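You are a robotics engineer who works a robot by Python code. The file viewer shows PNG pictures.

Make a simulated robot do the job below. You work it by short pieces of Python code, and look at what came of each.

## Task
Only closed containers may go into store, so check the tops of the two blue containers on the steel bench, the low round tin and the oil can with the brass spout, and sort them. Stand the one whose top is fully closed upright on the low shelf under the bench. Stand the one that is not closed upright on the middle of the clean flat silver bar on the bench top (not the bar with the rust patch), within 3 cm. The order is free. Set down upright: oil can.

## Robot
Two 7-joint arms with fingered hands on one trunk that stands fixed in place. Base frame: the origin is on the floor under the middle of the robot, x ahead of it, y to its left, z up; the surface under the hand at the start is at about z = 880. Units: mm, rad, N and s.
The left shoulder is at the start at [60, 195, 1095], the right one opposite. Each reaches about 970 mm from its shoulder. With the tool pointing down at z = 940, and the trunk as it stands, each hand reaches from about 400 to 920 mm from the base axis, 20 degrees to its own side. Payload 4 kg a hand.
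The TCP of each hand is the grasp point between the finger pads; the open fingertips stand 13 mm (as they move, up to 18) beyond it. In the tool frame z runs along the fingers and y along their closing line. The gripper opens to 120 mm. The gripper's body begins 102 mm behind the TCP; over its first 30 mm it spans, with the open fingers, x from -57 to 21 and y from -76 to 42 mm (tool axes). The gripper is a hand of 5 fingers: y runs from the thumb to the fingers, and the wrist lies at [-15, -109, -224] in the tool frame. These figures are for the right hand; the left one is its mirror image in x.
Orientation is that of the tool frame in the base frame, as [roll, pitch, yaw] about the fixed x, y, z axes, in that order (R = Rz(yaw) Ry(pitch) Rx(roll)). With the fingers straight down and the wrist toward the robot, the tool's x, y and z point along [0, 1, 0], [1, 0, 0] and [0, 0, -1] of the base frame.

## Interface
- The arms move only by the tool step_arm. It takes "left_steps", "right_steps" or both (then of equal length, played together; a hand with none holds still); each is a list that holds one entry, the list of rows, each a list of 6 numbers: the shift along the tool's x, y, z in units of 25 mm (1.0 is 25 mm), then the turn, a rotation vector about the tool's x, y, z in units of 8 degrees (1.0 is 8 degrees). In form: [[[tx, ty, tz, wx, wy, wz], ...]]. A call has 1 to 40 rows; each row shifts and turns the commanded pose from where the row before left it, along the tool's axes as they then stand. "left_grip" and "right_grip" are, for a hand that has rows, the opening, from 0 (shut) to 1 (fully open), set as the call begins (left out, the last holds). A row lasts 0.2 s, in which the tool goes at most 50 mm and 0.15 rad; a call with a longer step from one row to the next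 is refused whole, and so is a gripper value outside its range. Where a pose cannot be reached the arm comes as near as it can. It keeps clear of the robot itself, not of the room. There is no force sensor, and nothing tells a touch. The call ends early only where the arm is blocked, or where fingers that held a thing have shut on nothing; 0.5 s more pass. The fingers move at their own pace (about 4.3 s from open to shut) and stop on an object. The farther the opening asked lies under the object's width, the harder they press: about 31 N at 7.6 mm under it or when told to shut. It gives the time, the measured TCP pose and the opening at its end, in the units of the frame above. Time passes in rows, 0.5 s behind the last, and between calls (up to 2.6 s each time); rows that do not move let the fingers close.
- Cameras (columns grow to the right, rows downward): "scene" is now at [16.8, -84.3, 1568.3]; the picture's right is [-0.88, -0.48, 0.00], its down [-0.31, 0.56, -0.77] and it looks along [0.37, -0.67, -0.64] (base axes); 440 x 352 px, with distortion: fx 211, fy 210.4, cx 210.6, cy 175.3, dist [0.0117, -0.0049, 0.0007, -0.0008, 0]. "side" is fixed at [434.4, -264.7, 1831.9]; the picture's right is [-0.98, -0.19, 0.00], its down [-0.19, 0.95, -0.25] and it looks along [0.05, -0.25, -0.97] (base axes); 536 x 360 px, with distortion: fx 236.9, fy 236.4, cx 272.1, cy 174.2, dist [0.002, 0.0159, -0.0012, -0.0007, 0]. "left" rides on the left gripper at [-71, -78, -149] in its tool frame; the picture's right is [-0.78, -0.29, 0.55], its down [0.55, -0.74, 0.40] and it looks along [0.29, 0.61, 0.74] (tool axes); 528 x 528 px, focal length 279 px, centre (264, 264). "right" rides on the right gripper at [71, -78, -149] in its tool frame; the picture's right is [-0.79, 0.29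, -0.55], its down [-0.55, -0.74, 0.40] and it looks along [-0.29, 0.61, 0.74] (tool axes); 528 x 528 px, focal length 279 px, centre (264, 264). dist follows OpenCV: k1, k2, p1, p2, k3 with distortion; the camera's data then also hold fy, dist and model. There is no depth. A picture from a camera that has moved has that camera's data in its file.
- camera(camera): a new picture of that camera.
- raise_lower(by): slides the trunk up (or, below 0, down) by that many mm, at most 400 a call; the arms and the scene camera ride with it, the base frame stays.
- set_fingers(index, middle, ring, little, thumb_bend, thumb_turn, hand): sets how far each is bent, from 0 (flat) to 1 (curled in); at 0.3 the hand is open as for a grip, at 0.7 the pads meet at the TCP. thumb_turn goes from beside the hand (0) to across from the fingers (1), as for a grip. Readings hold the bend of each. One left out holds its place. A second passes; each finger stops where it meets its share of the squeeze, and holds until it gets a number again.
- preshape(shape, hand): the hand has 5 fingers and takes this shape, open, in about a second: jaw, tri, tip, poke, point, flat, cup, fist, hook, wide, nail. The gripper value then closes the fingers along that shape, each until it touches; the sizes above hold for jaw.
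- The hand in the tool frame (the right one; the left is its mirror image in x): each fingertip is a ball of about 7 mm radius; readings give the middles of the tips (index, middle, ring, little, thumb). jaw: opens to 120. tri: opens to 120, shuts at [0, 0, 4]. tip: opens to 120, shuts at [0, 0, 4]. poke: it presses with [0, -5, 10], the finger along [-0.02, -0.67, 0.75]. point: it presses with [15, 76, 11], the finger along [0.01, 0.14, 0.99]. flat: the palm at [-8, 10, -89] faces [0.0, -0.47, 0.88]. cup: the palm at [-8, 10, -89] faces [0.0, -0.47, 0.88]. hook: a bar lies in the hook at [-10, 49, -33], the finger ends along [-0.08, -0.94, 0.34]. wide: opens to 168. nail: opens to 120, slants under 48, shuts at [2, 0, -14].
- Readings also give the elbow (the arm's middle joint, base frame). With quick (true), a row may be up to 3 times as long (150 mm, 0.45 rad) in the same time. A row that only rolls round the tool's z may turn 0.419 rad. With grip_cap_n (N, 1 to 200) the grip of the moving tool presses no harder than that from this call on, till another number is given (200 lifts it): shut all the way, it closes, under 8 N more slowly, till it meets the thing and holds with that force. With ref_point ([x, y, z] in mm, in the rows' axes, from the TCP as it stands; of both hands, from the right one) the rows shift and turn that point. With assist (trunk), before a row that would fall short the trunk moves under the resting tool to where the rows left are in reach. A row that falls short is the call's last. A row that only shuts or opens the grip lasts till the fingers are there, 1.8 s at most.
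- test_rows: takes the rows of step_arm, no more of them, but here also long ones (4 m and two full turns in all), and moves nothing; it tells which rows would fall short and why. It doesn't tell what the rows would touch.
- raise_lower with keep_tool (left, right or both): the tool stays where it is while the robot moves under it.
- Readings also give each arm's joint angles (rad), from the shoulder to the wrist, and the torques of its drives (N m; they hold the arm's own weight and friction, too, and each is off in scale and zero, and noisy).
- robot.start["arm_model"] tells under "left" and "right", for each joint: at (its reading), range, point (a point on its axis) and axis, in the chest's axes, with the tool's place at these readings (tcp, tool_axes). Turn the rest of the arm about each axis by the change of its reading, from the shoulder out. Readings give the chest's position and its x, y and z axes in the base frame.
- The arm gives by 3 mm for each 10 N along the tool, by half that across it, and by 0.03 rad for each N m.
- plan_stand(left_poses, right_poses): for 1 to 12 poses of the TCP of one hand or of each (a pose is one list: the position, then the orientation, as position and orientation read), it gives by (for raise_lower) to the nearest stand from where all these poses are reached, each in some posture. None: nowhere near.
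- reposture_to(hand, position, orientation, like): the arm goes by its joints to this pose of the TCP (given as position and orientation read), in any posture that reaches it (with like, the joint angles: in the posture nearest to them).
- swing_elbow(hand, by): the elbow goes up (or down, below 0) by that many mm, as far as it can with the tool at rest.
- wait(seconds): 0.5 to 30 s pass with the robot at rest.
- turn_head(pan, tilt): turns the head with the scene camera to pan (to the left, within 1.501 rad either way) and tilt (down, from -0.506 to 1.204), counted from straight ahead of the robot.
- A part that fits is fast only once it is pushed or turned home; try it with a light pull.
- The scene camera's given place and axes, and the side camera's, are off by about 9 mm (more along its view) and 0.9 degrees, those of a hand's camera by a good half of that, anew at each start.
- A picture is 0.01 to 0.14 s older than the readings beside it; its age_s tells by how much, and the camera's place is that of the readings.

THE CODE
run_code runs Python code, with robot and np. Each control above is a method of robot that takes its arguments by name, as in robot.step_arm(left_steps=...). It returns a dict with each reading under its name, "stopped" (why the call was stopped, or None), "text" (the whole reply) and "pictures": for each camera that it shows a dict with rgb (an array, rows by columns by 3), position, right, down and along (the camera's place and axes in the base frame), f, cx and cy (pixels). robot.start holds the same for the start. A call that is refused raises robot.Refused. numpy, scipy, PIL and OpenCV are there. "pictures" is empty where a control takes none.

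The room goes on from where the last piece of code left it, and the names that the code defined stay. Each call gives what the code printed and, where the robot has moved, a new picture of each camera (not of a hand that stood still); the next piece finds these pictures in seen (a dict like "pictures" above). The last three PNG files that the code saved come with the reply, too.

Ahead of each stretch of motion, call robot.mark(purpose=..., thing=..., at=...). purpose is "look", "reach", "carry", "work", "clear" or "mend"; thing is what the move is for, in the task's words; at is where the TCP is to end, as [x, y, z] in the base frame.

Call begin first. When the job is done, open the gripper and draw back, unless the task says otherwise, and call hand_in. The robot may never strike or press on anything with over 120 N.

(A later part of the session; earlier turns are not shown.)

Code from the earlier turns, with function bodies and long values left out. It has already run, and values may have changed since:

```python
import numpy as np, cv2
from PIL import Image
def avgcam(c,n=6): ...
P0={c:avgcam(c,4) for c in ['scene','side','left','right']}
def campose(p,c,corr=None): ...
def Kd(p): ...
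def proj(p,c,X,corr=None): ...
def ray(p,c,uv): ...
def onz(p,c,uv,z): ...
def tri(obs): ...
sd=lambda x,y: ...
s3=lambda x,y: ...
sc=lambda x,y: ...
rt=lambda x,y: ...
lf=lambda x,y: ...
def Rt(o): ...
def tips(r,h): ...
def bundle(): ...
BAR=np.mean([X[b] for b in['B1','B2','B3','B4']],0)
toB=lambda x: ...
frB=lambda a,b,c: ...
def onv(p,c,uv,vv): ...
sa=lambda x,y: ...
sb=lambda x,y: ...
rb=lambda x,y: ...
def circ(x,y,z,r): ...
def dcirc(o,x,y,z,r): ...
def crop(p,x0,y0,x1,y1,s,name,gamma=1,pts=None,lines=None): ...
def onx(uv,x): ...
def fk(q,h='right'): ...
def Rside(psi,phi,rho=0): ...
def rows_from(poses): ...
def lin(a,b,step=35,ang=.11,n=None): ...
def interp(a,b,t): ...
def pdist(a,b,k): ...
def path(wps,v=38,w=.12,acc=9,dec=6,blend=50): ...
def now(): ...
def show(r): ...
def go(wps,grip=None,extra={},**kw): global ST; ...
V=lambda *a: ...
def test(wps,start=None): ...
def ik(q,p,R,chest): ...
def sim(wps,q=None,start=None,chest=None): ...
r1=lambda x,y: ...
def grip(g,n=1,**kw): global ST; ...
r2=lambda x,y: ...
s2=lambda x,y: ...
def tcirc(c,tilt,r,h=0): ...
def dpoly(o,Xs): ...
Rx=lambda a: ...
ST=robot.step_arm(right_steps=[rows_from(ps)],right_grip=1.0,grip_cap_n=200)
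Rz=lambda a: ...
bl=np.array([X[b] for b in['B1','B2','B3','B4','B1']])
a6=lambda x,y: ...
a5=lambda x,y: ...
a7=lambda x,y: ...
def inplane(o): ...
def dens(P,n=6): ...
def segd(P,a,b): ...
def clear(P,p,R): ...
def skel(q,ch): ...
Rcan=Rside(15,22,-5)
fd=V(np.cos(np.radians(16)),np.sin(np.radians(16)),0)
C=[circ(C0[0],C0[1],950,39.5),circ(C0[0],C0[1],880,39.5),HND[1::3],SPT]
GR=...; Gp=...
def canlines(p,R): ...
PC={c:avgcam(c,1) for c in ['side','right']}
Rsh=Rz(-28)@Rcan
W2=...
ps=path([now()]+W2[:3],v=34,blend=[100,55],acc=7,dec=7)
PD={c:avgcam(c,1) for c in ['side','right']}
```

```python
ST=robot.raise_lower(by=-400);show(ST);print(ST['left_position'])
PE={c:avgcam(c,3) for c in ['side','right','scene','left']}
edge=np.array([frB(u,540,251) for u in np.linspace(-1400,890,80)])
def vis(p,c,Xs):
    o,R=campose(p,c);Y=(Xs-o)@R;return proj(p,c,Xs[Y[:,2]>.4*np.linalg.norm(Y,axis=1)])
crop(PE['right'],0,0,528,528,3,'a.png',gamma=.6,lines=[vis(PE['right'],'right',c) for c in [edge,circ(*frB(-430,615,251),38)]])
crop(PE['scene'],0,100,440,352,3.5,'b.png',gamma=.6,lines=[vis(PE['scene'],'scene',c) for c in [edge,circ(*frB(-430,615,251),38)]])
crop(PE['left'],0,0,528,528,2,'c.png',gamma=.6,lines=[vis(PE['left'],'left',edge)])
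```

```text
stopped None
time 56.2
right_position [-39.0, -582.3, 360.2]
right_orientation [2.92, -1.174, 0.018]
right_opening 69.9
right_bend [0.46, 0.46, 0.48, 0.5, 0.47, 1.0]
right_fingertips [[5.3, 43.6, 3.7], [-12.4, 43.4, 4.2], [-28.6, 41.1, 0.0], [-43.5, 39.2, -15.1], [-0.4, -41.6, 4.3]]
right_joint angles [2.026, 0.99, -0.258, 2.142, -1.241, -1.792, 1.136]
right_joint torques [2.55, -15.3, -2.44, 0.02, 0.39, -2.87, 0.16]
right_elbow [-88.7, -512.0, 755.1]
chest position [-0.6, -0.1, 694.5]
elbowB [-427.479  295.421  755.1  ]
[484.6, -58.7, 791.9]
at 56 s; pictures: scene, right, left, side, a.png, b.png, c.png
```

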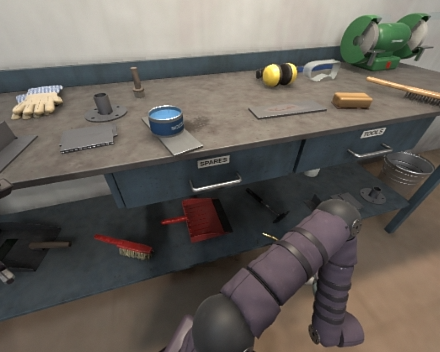

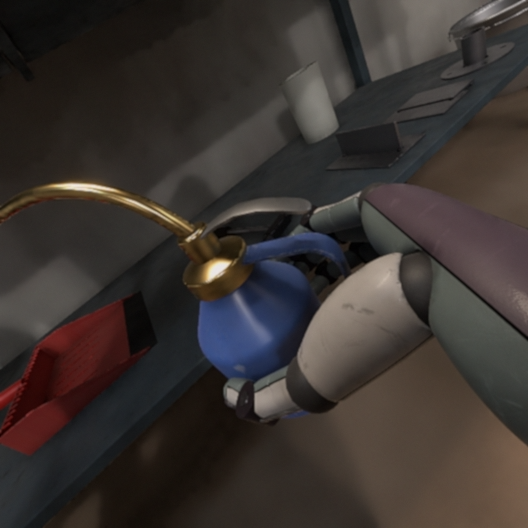

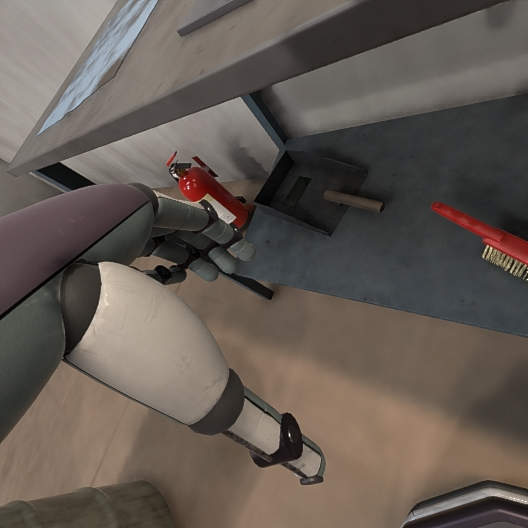

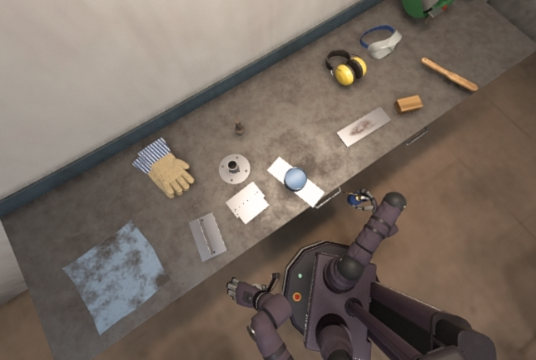

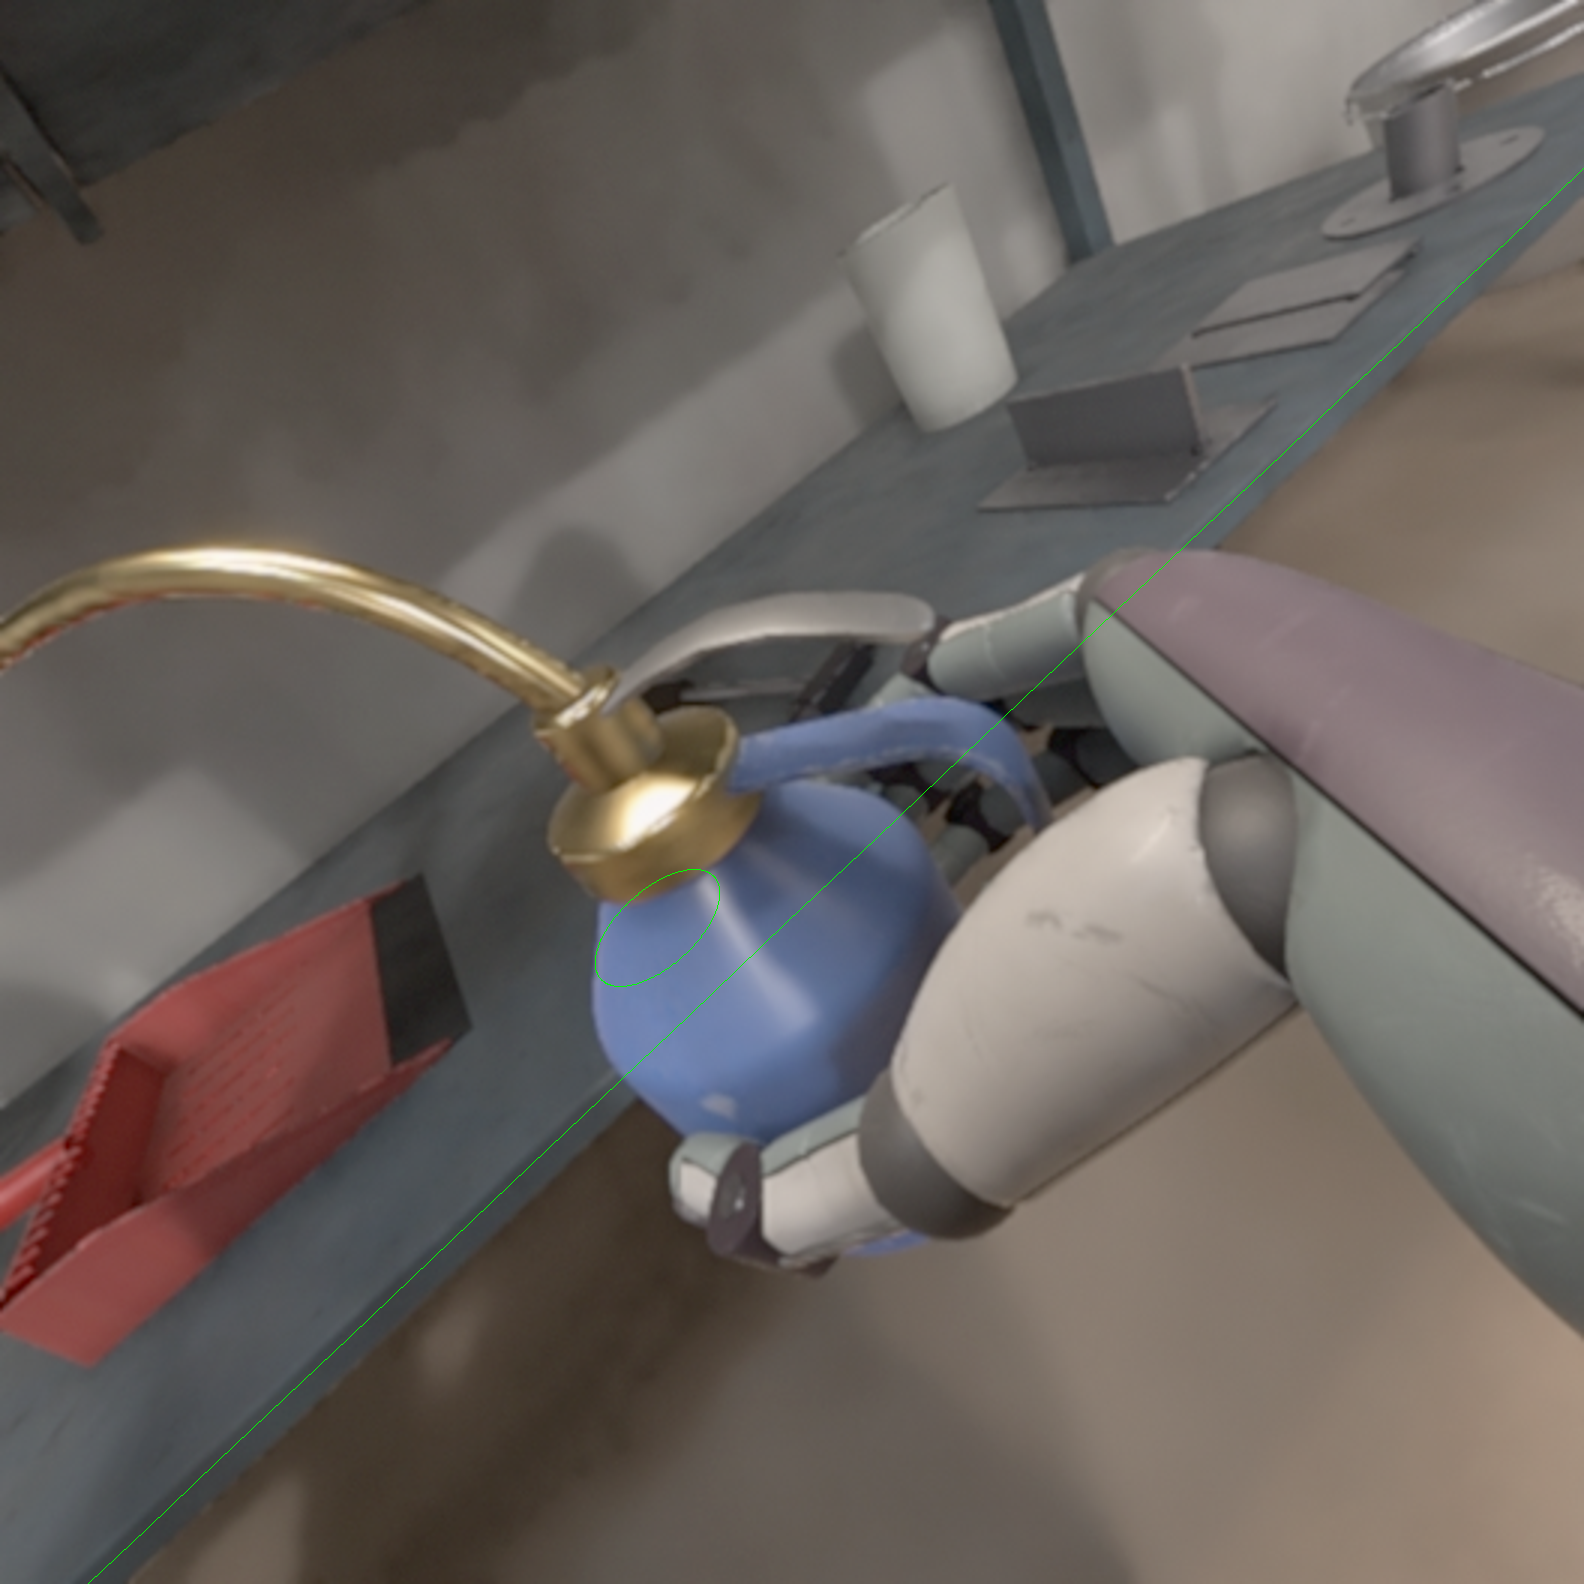

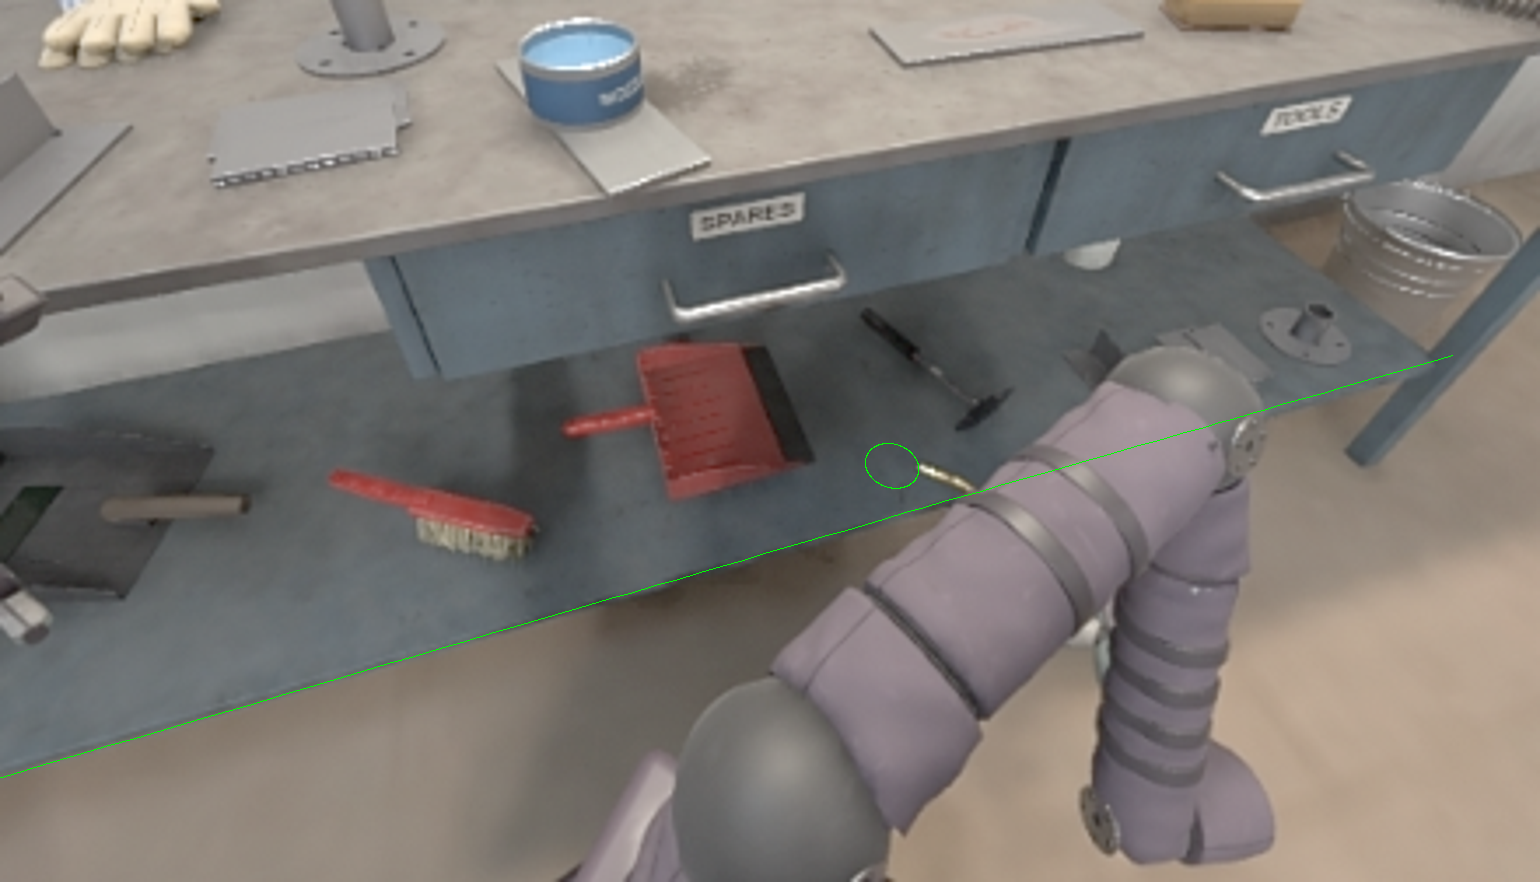

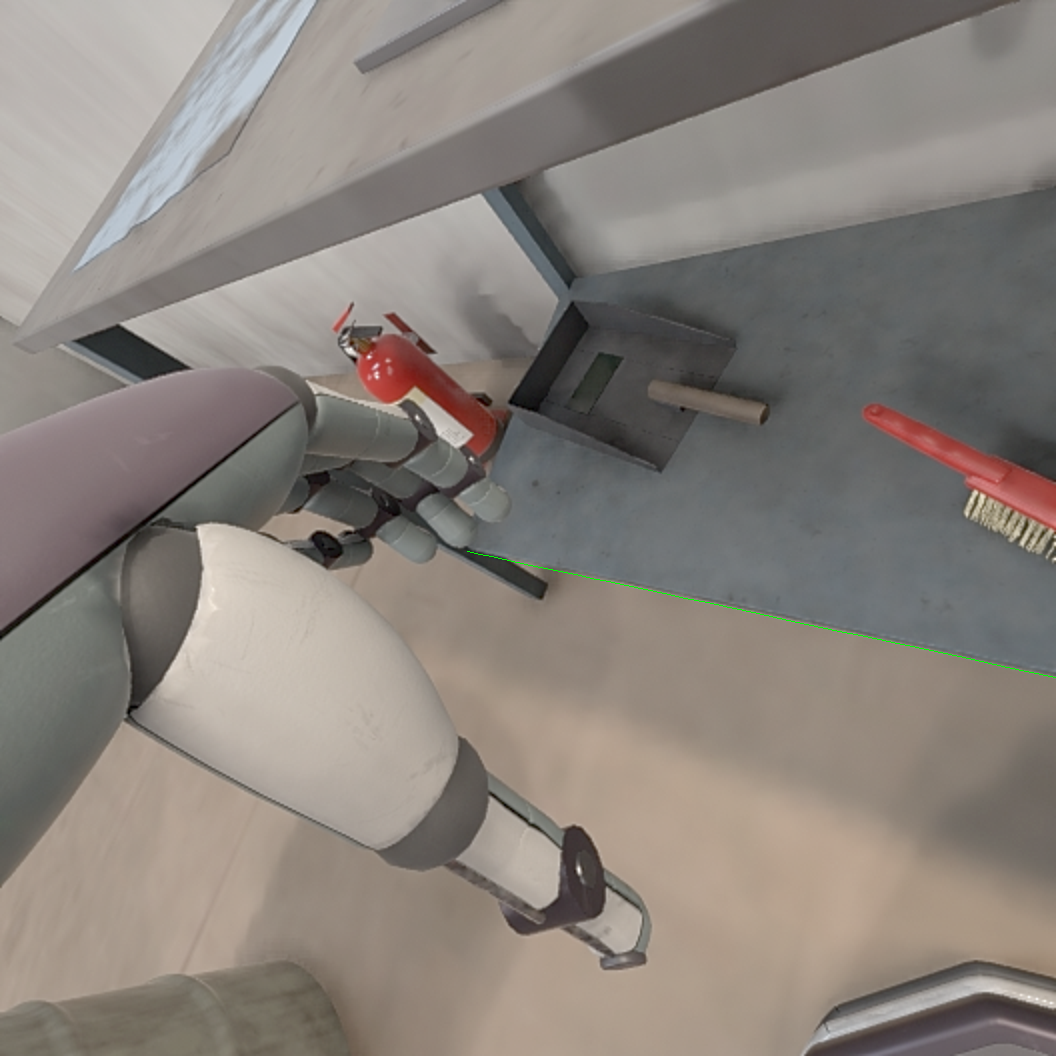

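```python
e3=lambda x,y:(PE['right'],'right',(x/3,y/3));d3=lambda x,y:(PD['right'],'right',(x/2.5,y/2.5));es=lambda x,y:(PE['scene'],'scene',(x/3.5,100+y/3.5))
for n,o in dict(lip=[e3(472,1027),d3(694,1112)],corner=[e3(92,1367),d3(511,1318)],lip3=[e3(472,1027),d3(694,1112),es(815,461)],lipfar=[e3(421,873),es(763,346)]).items():
    x=tri(o);print(n,toB(x),[np.linalg.norm(proj(p,c,x)[0]-uv).round(1) for p,c,uv in o])
print('hammer',toB(onz(*es(957,429),255)),toB(onz(*es(1012,390),255)))
print('edge',[toB(onz(*o,250)).round() for o in [d3(700,1320),d3(1080,860),e3(70,1584),e3(610,1075),e3(1584,160)]])
Rsh=Rz(-28)@GR
W3=[(frB(-432,618,340),Rsh),(frB(-432,618,304),Rsh)]
test(W3);sim(W3)
print('elbow radius',np.linalg.norm(onz(PD['side'],'side',(447,172),1152)-onz(PD['side'],'side',(481,194),1152))/2)
```

```text
lip [-327.155  648.746  259.548] [np.float64(0.1), np.float64(0.0)]
corner [-113.13   648.472  258.086] [np.float64(0.8), np.float64(0.5)]
lip3 [-325.91   651.08   257.064] [np.float64(0.8), np.float64(0.4), np.float64(0.3)]
lipfar [-325.545  890.62   258.027] [np.float64(1.1), np.float64(0.4)]
hammer [-549.611  642.407  255.   ] [-670.233  684.47   255.   ]
edge [array([-246.,  539.,  250.]), array([-725.,  538.,  250.]), array([-120.,  549.,  250.]), array([-373.,  549.,  250.]), array([-1192.,   548.,   250.])]
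every row is in reach
right fingertips at the last pose, as now bent (base frame): [[135.0, -784.0, 310.0], [129.0, -784.0, 294.0], [120.0, -781.0, 281.0], [101.0, -777.0, 272.0], [150.0, -701.0, 299.0]]
[ 138. -741.  340.] [ 1.71  0.94  0.02  1.94 -0.8  -1.4   1.23] 0.0 elbB [-374.  389.  758.] wrB [-453.  377.  401.]
[ 138. -741.  304.] [ 1.72  1.04  0.02  1.85 -0.8  -1.4   1.22] 0.0 elbB [-379.  390.  723.] wrB [-453.  377.  365.]
elbow radius 53.050133634301886
at 56 s; pictures: scene, side
```

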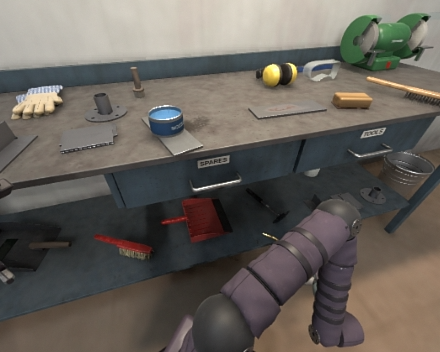

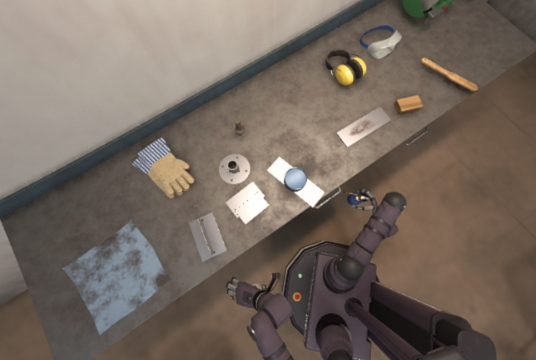

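```python
tgt=frB(-432,618,311)
robot.mark(purpose='carry',thing='oil can',at=[float(a) for a in tgt.round()])
go([(frB(-432,618,345),Rsh),(frB(-432,618,315),Rsh)],v=30,acc=7,dec=3,blend=25)
PF={c:avgcam(c,3) for c in ['right','scene']}
print(toB(now()[0]))
crop(PF['right'],0,0,528,528,3,'a.png',gamma=.6)
crop(PF['scene'],180,160,340,280,8,'b.png',gamma=.6)
```

```text
16 rows
stopped None
time 59.7
right_position [139.8, -739.2, 313.4]
right_orientation [2.933, -1.178, -0.008]
right_opening 70.6
right_bend [0.46, 0.46, 0.48, 0.5, 0.47, 1.0]
right_fingertips [[6.1, 43.1, 5.5], [-12.4, 43.4, 4.2], [-27.0, 41.1, -0.1], [-43.5, 39.2, -15.1], [-0.4, -41.6, 4.3]]
right_joint angles [1.714, 1.007, 0.019, 1.883, -0.792, -1.408, 1.218]
right_joint torques [0.15, -17.83, 2.0, -2.39, 0.14, -3.07, 0.1]
right_elbow [17.9, -543.8, 735.0]
chest position [-0.2, -0.3, 694.7]
elbowB [-375.484  393.765  735.   ]
err [ 1.494  2.028 -1.6  ] [ 0.153  0.057 -0.277]
[-429.506  617.645  313.4  ]
at 60 s; pictures: scene, right, side, a.png, b.png
```

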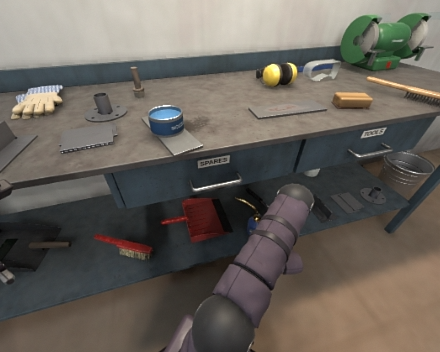

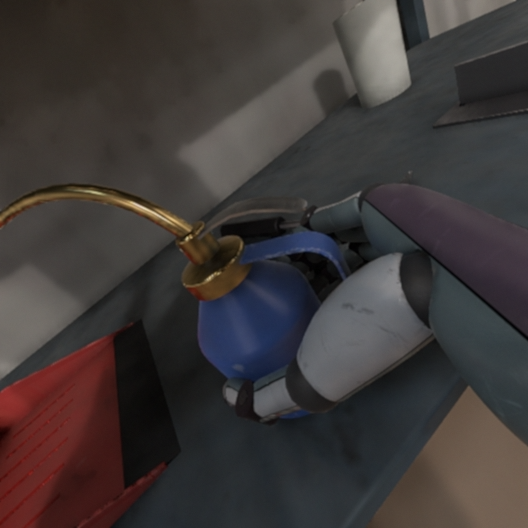

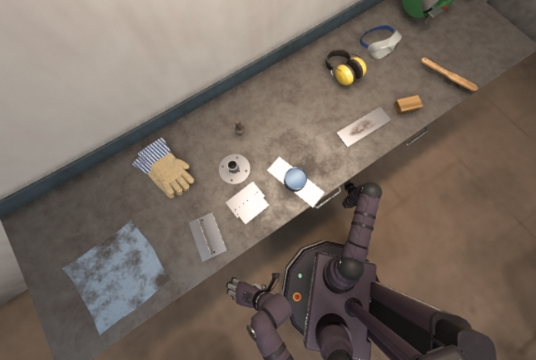

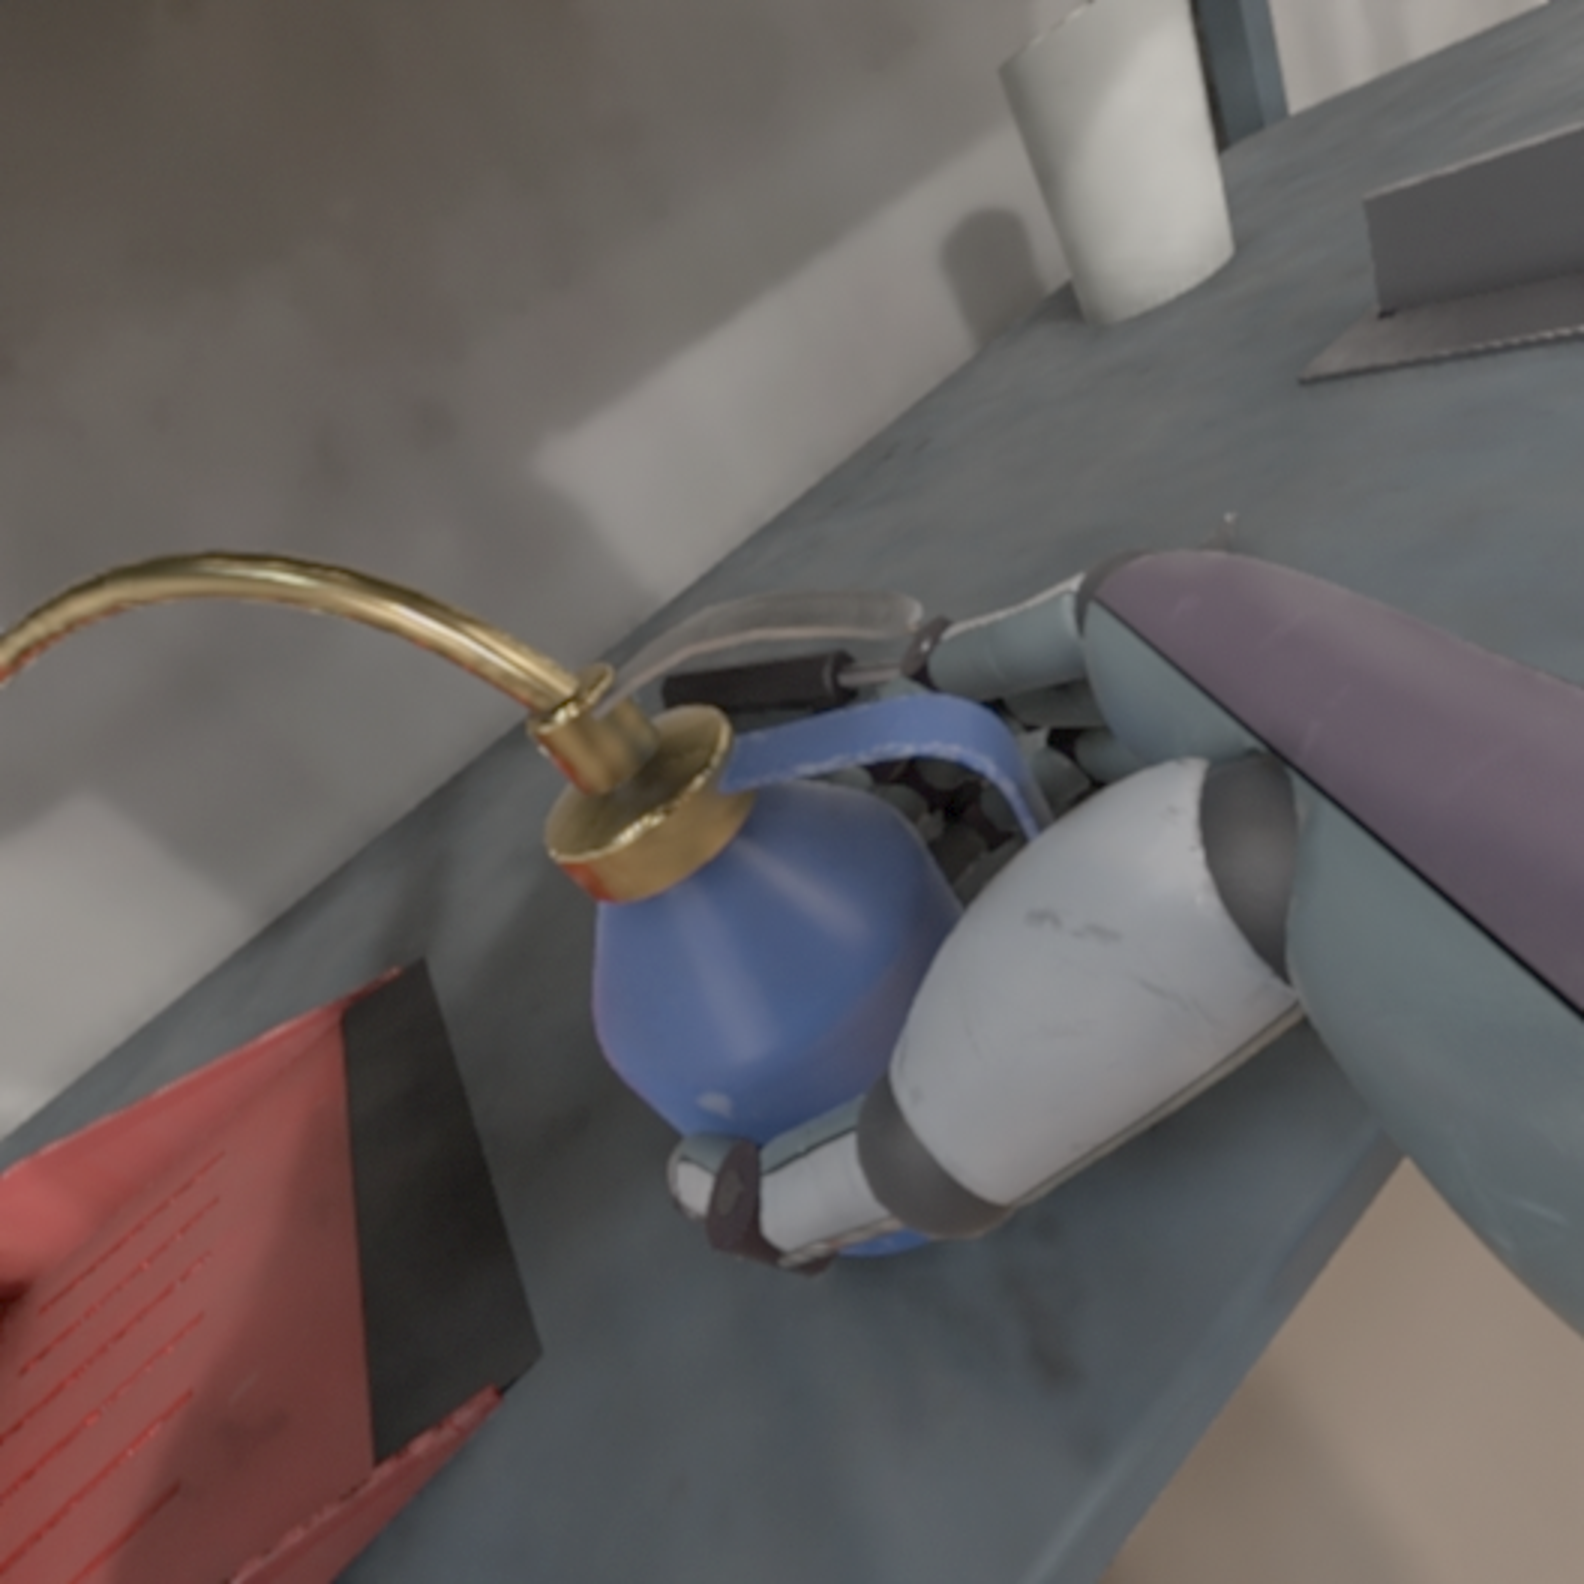

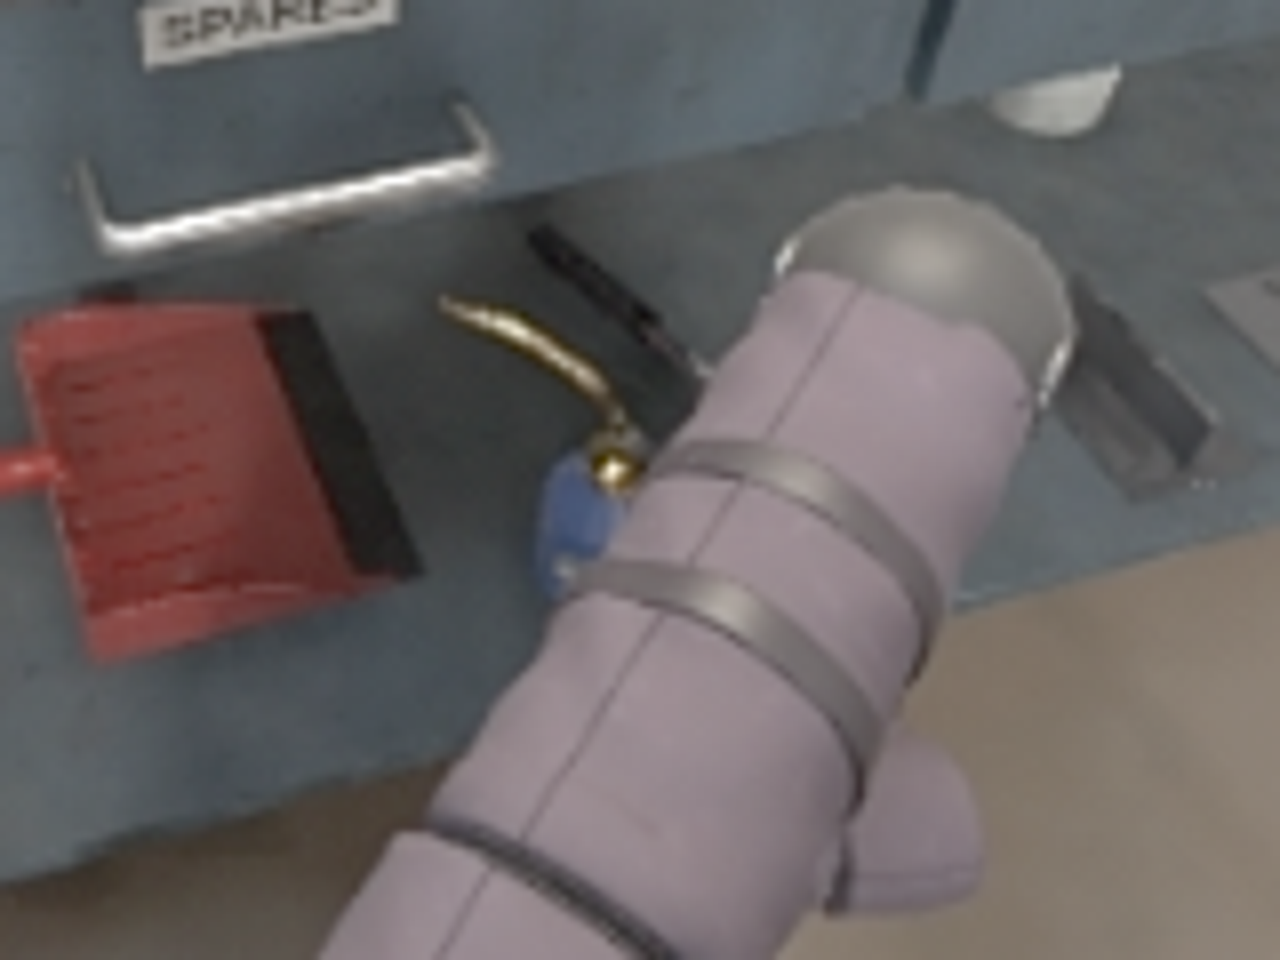

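```python
f3=lambda x,y:(PF['right'],'right',(x/3,y/3))
zs=tri([f3(543,1356),e3(472,1027),d3(694,1112)]);print(toB(zs))
dz=float(np.clip(now()[0][2]-(zs[2]-1+53),2,6));print('dz',dz)
for i in range(4):
    p,R=now()
    go([(p+[0,0,-dz],R)],v=4)
    if ST['right_joint torques'][5]>-2.2: break
    dz=2.0
```

```text
[-327.195  646.863  259.81 ]
dz 2.0
1 rows
stopped None
time 60.1
right_position [138.8, -740.7, 312.2]
right_orientation [2.933, -1.178, -0.008]
right_opening 70.6
right_bend [0.46, 0.46, 0.48, 0.5, 0.47, 1.0]
right_fingertips [[6.1, 43.1, 5.5], [-12.4, 43.4, 4.2], [-27.0, 41.1, -0.1], [-43.5, 39.2, -15.1], [-0.4, -41.6, 4.3]]
right_joint angles [1.716, 1.011, 0.019, 1.88, -0.792, -1.41, 1.218]
right_joint torques [0.44, -17.05, 1.61, -2.24, 0.04, -2.64, 0.12]
right_elbow [16.3, -546.1, 731.7]
chest position [-0.2, -0.3, 694.7]
elbowB [-378.246  394.234  731.7  ]
err [-1.  -1.5  0.8] [0. 0. 0.]
1 rows
stopped None
time 60.7
right_position [138.6, -740.5, 311.7]
right_orientation [2.927, -1.178, -0.003]
right_opening 69.7
right_bend [0.46, 0.46, 0.48, 0.5, 0.47, 0.99]
right_fingertips [[6.1, 43.1, 5.5], [-10.4, 43.4, 3.5], [-27.0, 41.1, -0.1], [-43.5, 39.2, -15.1], [0.8, -41.4, 4.1]]
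right_joint angles [1.716, 1.014, 0.019, 1.878, -0.794, -1.412, 1.216]
right_joint torques [0.54, -15.77, 1.05, -1.45, 0.07, -1.67, -0.12]
right_elbow [17.2, -544.7, 733.6]
chest position [-0.2, -0.1, 694.8]
elbowB [-376.617  393.896  733.6  ]
err [-0.2  0.2  1.5] [-0.132  0.001 -0.031]
at 61 s; pictures: scene, side
```

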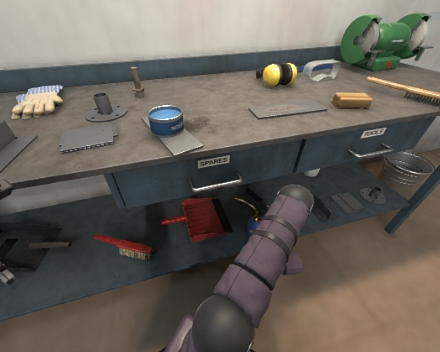

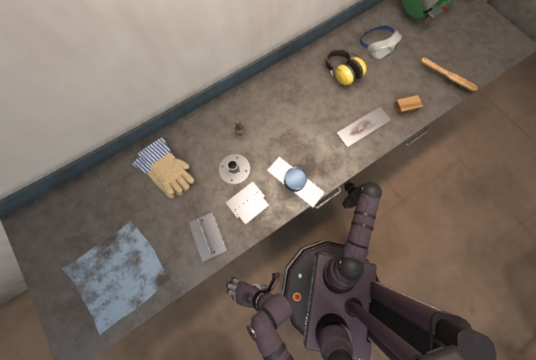

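```python
p,R=now();bd=Rz(-28)@fd
W4=[(p-bd*70+[0,0,4],R),(p-bd*180+[0,0,35],Rz(-8)@R)]
test(W4);sim(W4)
robot.mark(purpose='clear',thing='oil can',at=[float(a) for a in W4[-1][0].round()])
grip(0.9)
if ST['right_opening']>100: go(W4,v=28,acc=6,dec=8,blend=30)
PG={c:avgcam(c,3) for c in ['right','scene','side']}
CL=canlines(p,R)
crop(PG['right'],0,130,400,528,3,'a.png',gamma=.6,lines=[proj(PG['right'],'right',c) for c in CL])
crop(PG['scene'],100,60,340,280,5,'b.png',gamma=.7,lines=[proj(PG['scene'],'scene',c) for c in [bl,circ(BAR[0],BAR[1],933,44)]])
Image.fromarray(np.concatenate([P0['side']['rgb'][:280],PG['side']['rgb'][:280]])).resize((1340,1400),Image.BICUBIC).save('c.png')
```

```text
every row is in reach
right fingertips at the last pose, as now bent (base frame): [[-46.0, -746.0, 352.0], [-53.0, -745.0, 336.0], [-62.0, -741.0, 323.0], [-81.0, -734.0, 314.0], [-21.0, -666.0, 341.0]]
[  70. -726.  316.] [ 1.81  1.03 -0.05  1.87 -0.91 -1.48  1.27] 0.0 elbB [-397.  363.  729.] wrB [-489.  318.  377.]
[ -37. -703.  347.] [ 1.96  0.99 -0.12  1.93 -0.95 -1.58  1.33] 0.0 elbB [-417.  320.  749.] wrB [-514.  225.  408.]
stopped None
time 61.9
right_position [137.2, -740.2, 310.5]
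right_orientation [2.933, -1.18, -0.009]
right_opening 105.4
right_bend [0.34, 0.34, 0.34, 0.34, 0.35, 0.98]
right_fingertips [[6.0, 60.4, 5.4], [-10.9, 61.0, 4.0], [-27.3, 61.7, 0.6], [-43.0, 63.0, -15.1], [0.4, -61.4, 3.2]]
right_joint angles [1.716, 1.016, 0.017, 1.878, -0.794, -1.41, 1.218]
right_joint torques [0.03, -17.05, 1.35, -1.58, 0.12, -1.92, -0.02]
right_elbow [11.8, -545.5, 733.4]
chest position [-0.2, -0.1, 694.7]
elbowB [-380.971  390.603  733.4  ]
11 rows
stopped None
time 64.5
right_position [-36.2, -703.2, 348.2]
right_orientation [2.933, -1.178, -0.144]
right_opening 105.4
right_bend [0.34, 0.34, 0.34, 0.35, 0.35, 0.98]
right_fingertips [[6.0, 60.4, 5.4], [-10.9, 61.0, 4.0], [-27.3, 61.7, 0.6], [-43.6, 62.0, -13.4], [0.4, -61.4, 3.2]]
right_joint angles [1.953, 0.984, -0.126, 1.936, -0.949, -1.578, 1.335]
right_joint torques [2.01, -16.14, -1.91, -1.66, 0.39, -2.01, -0.01]
right_elbow [-60.5, -524.6, 746.7]
chest position [-0.5, -0.1, 694.7]
elbowB [-416.712  324.371  746.7  ]
err [ 1.267 -0.124  1.5  ] [ 0.13  -0.019  0.239]
at 64 s; pictures: scene, right, side, a.png, b.png, c.png
```

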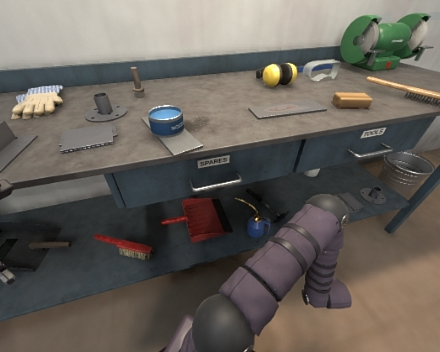

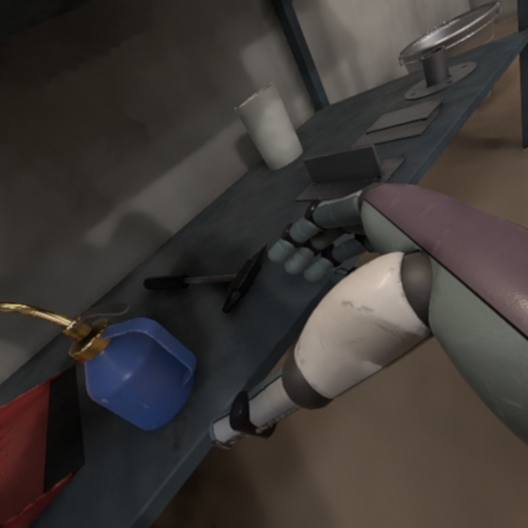

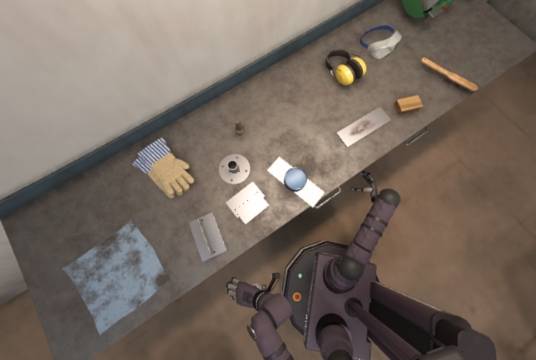

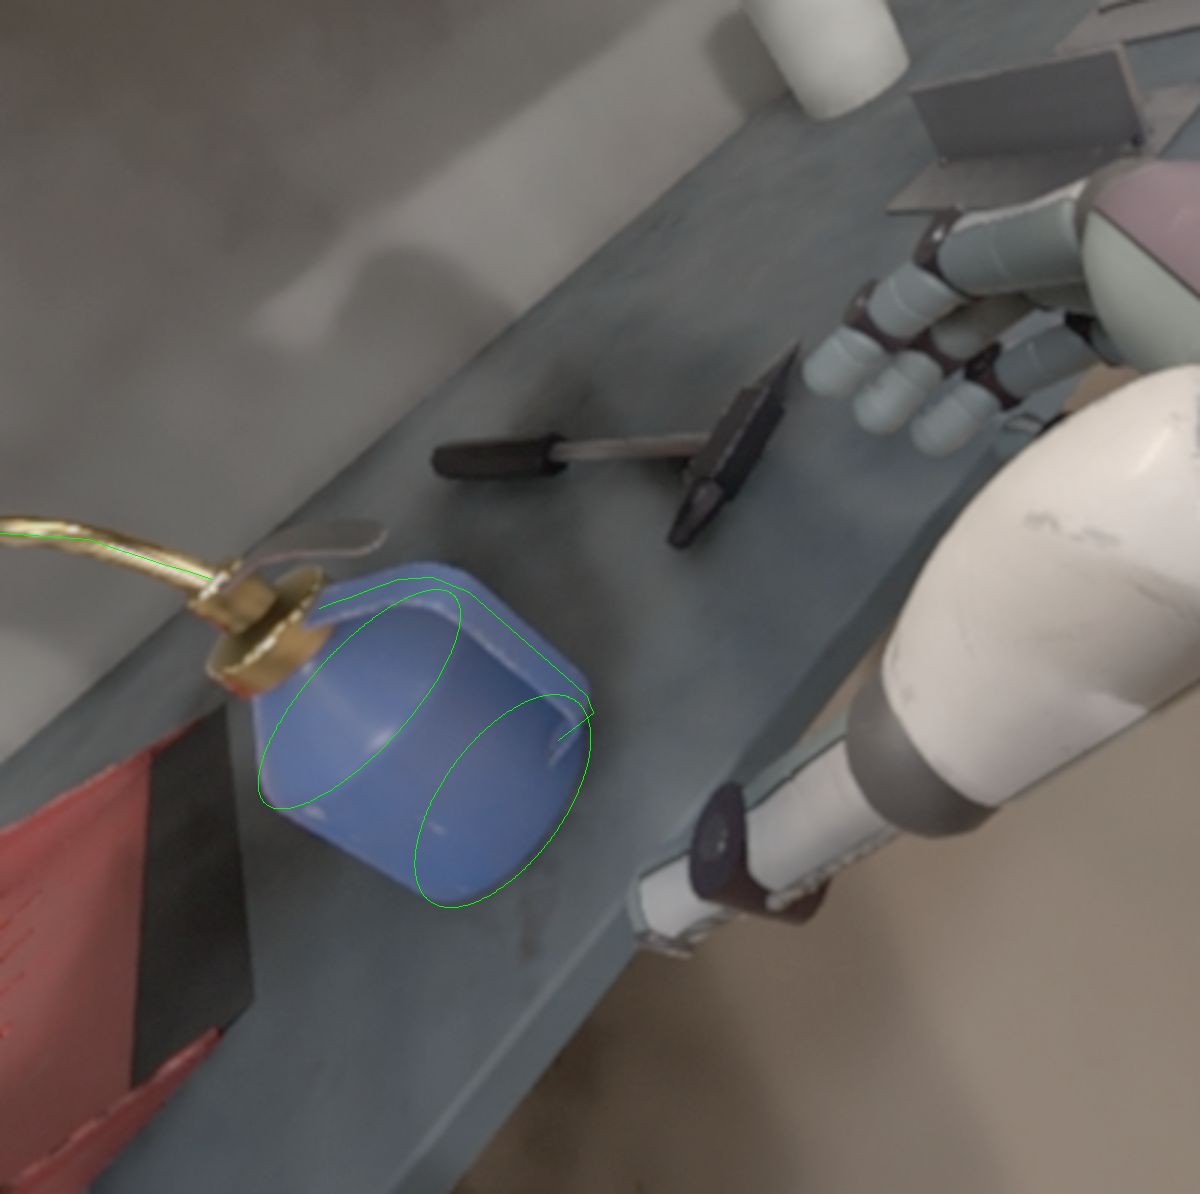

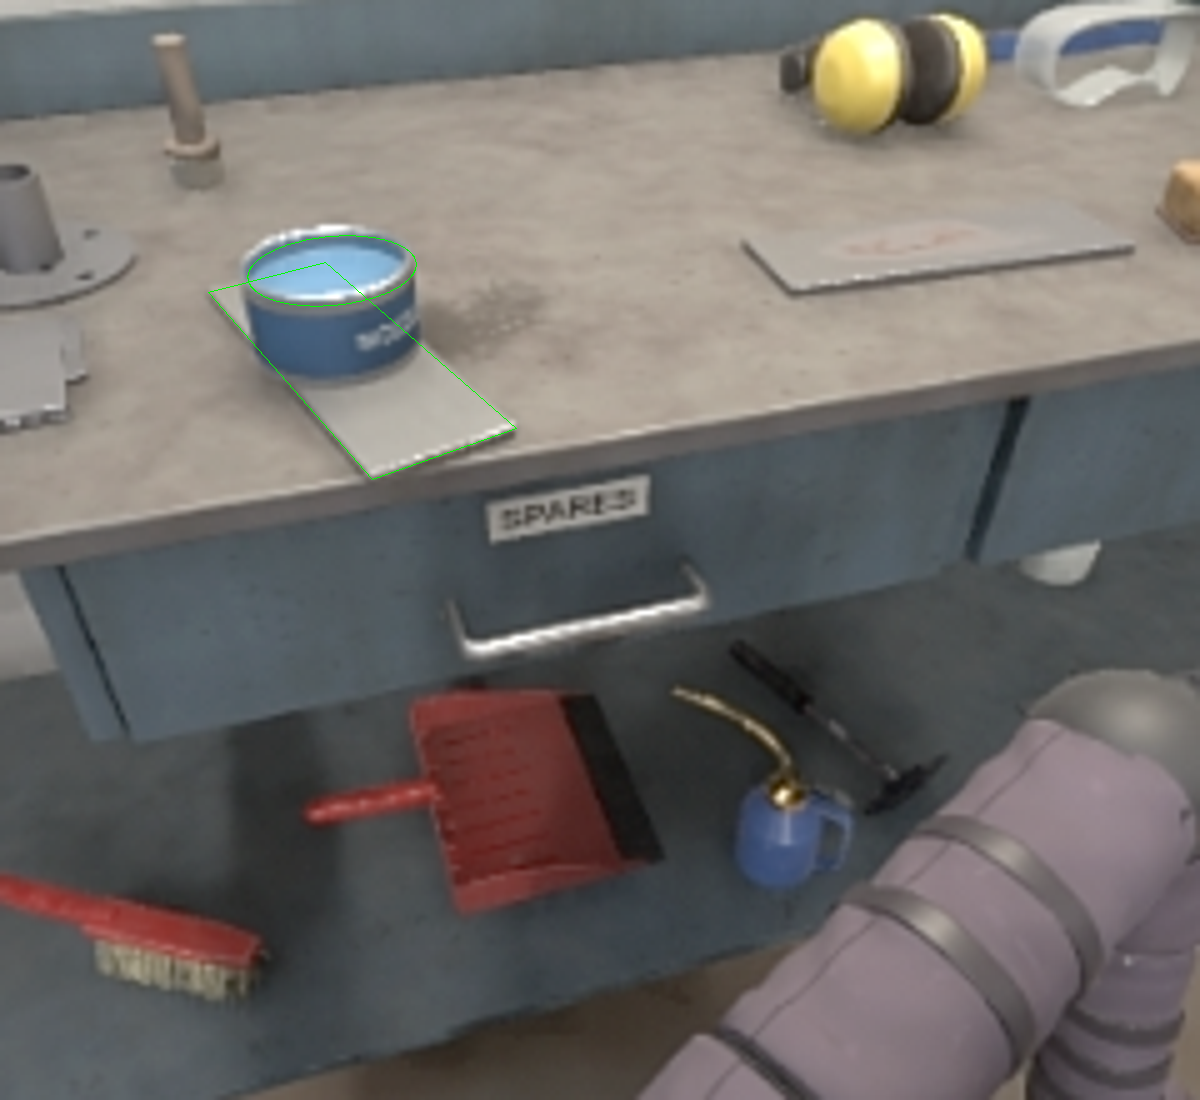

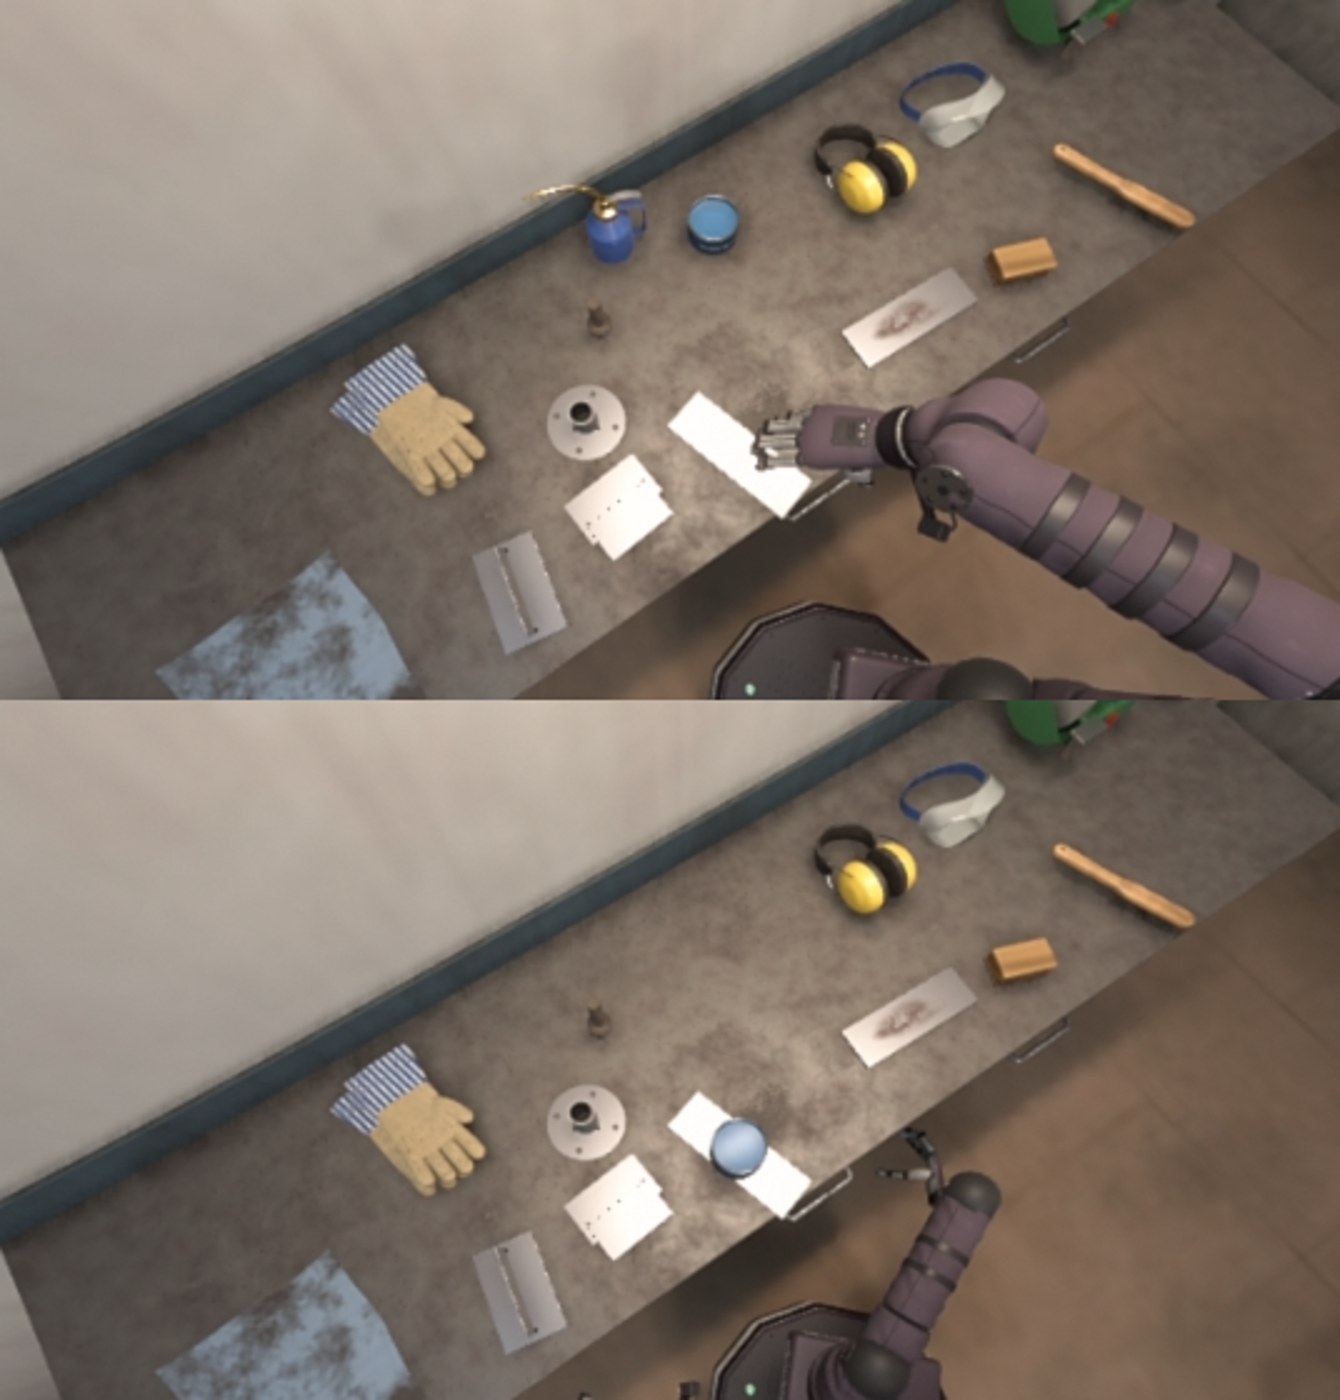

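Request:
hand_in()

```text
Handed in.
```

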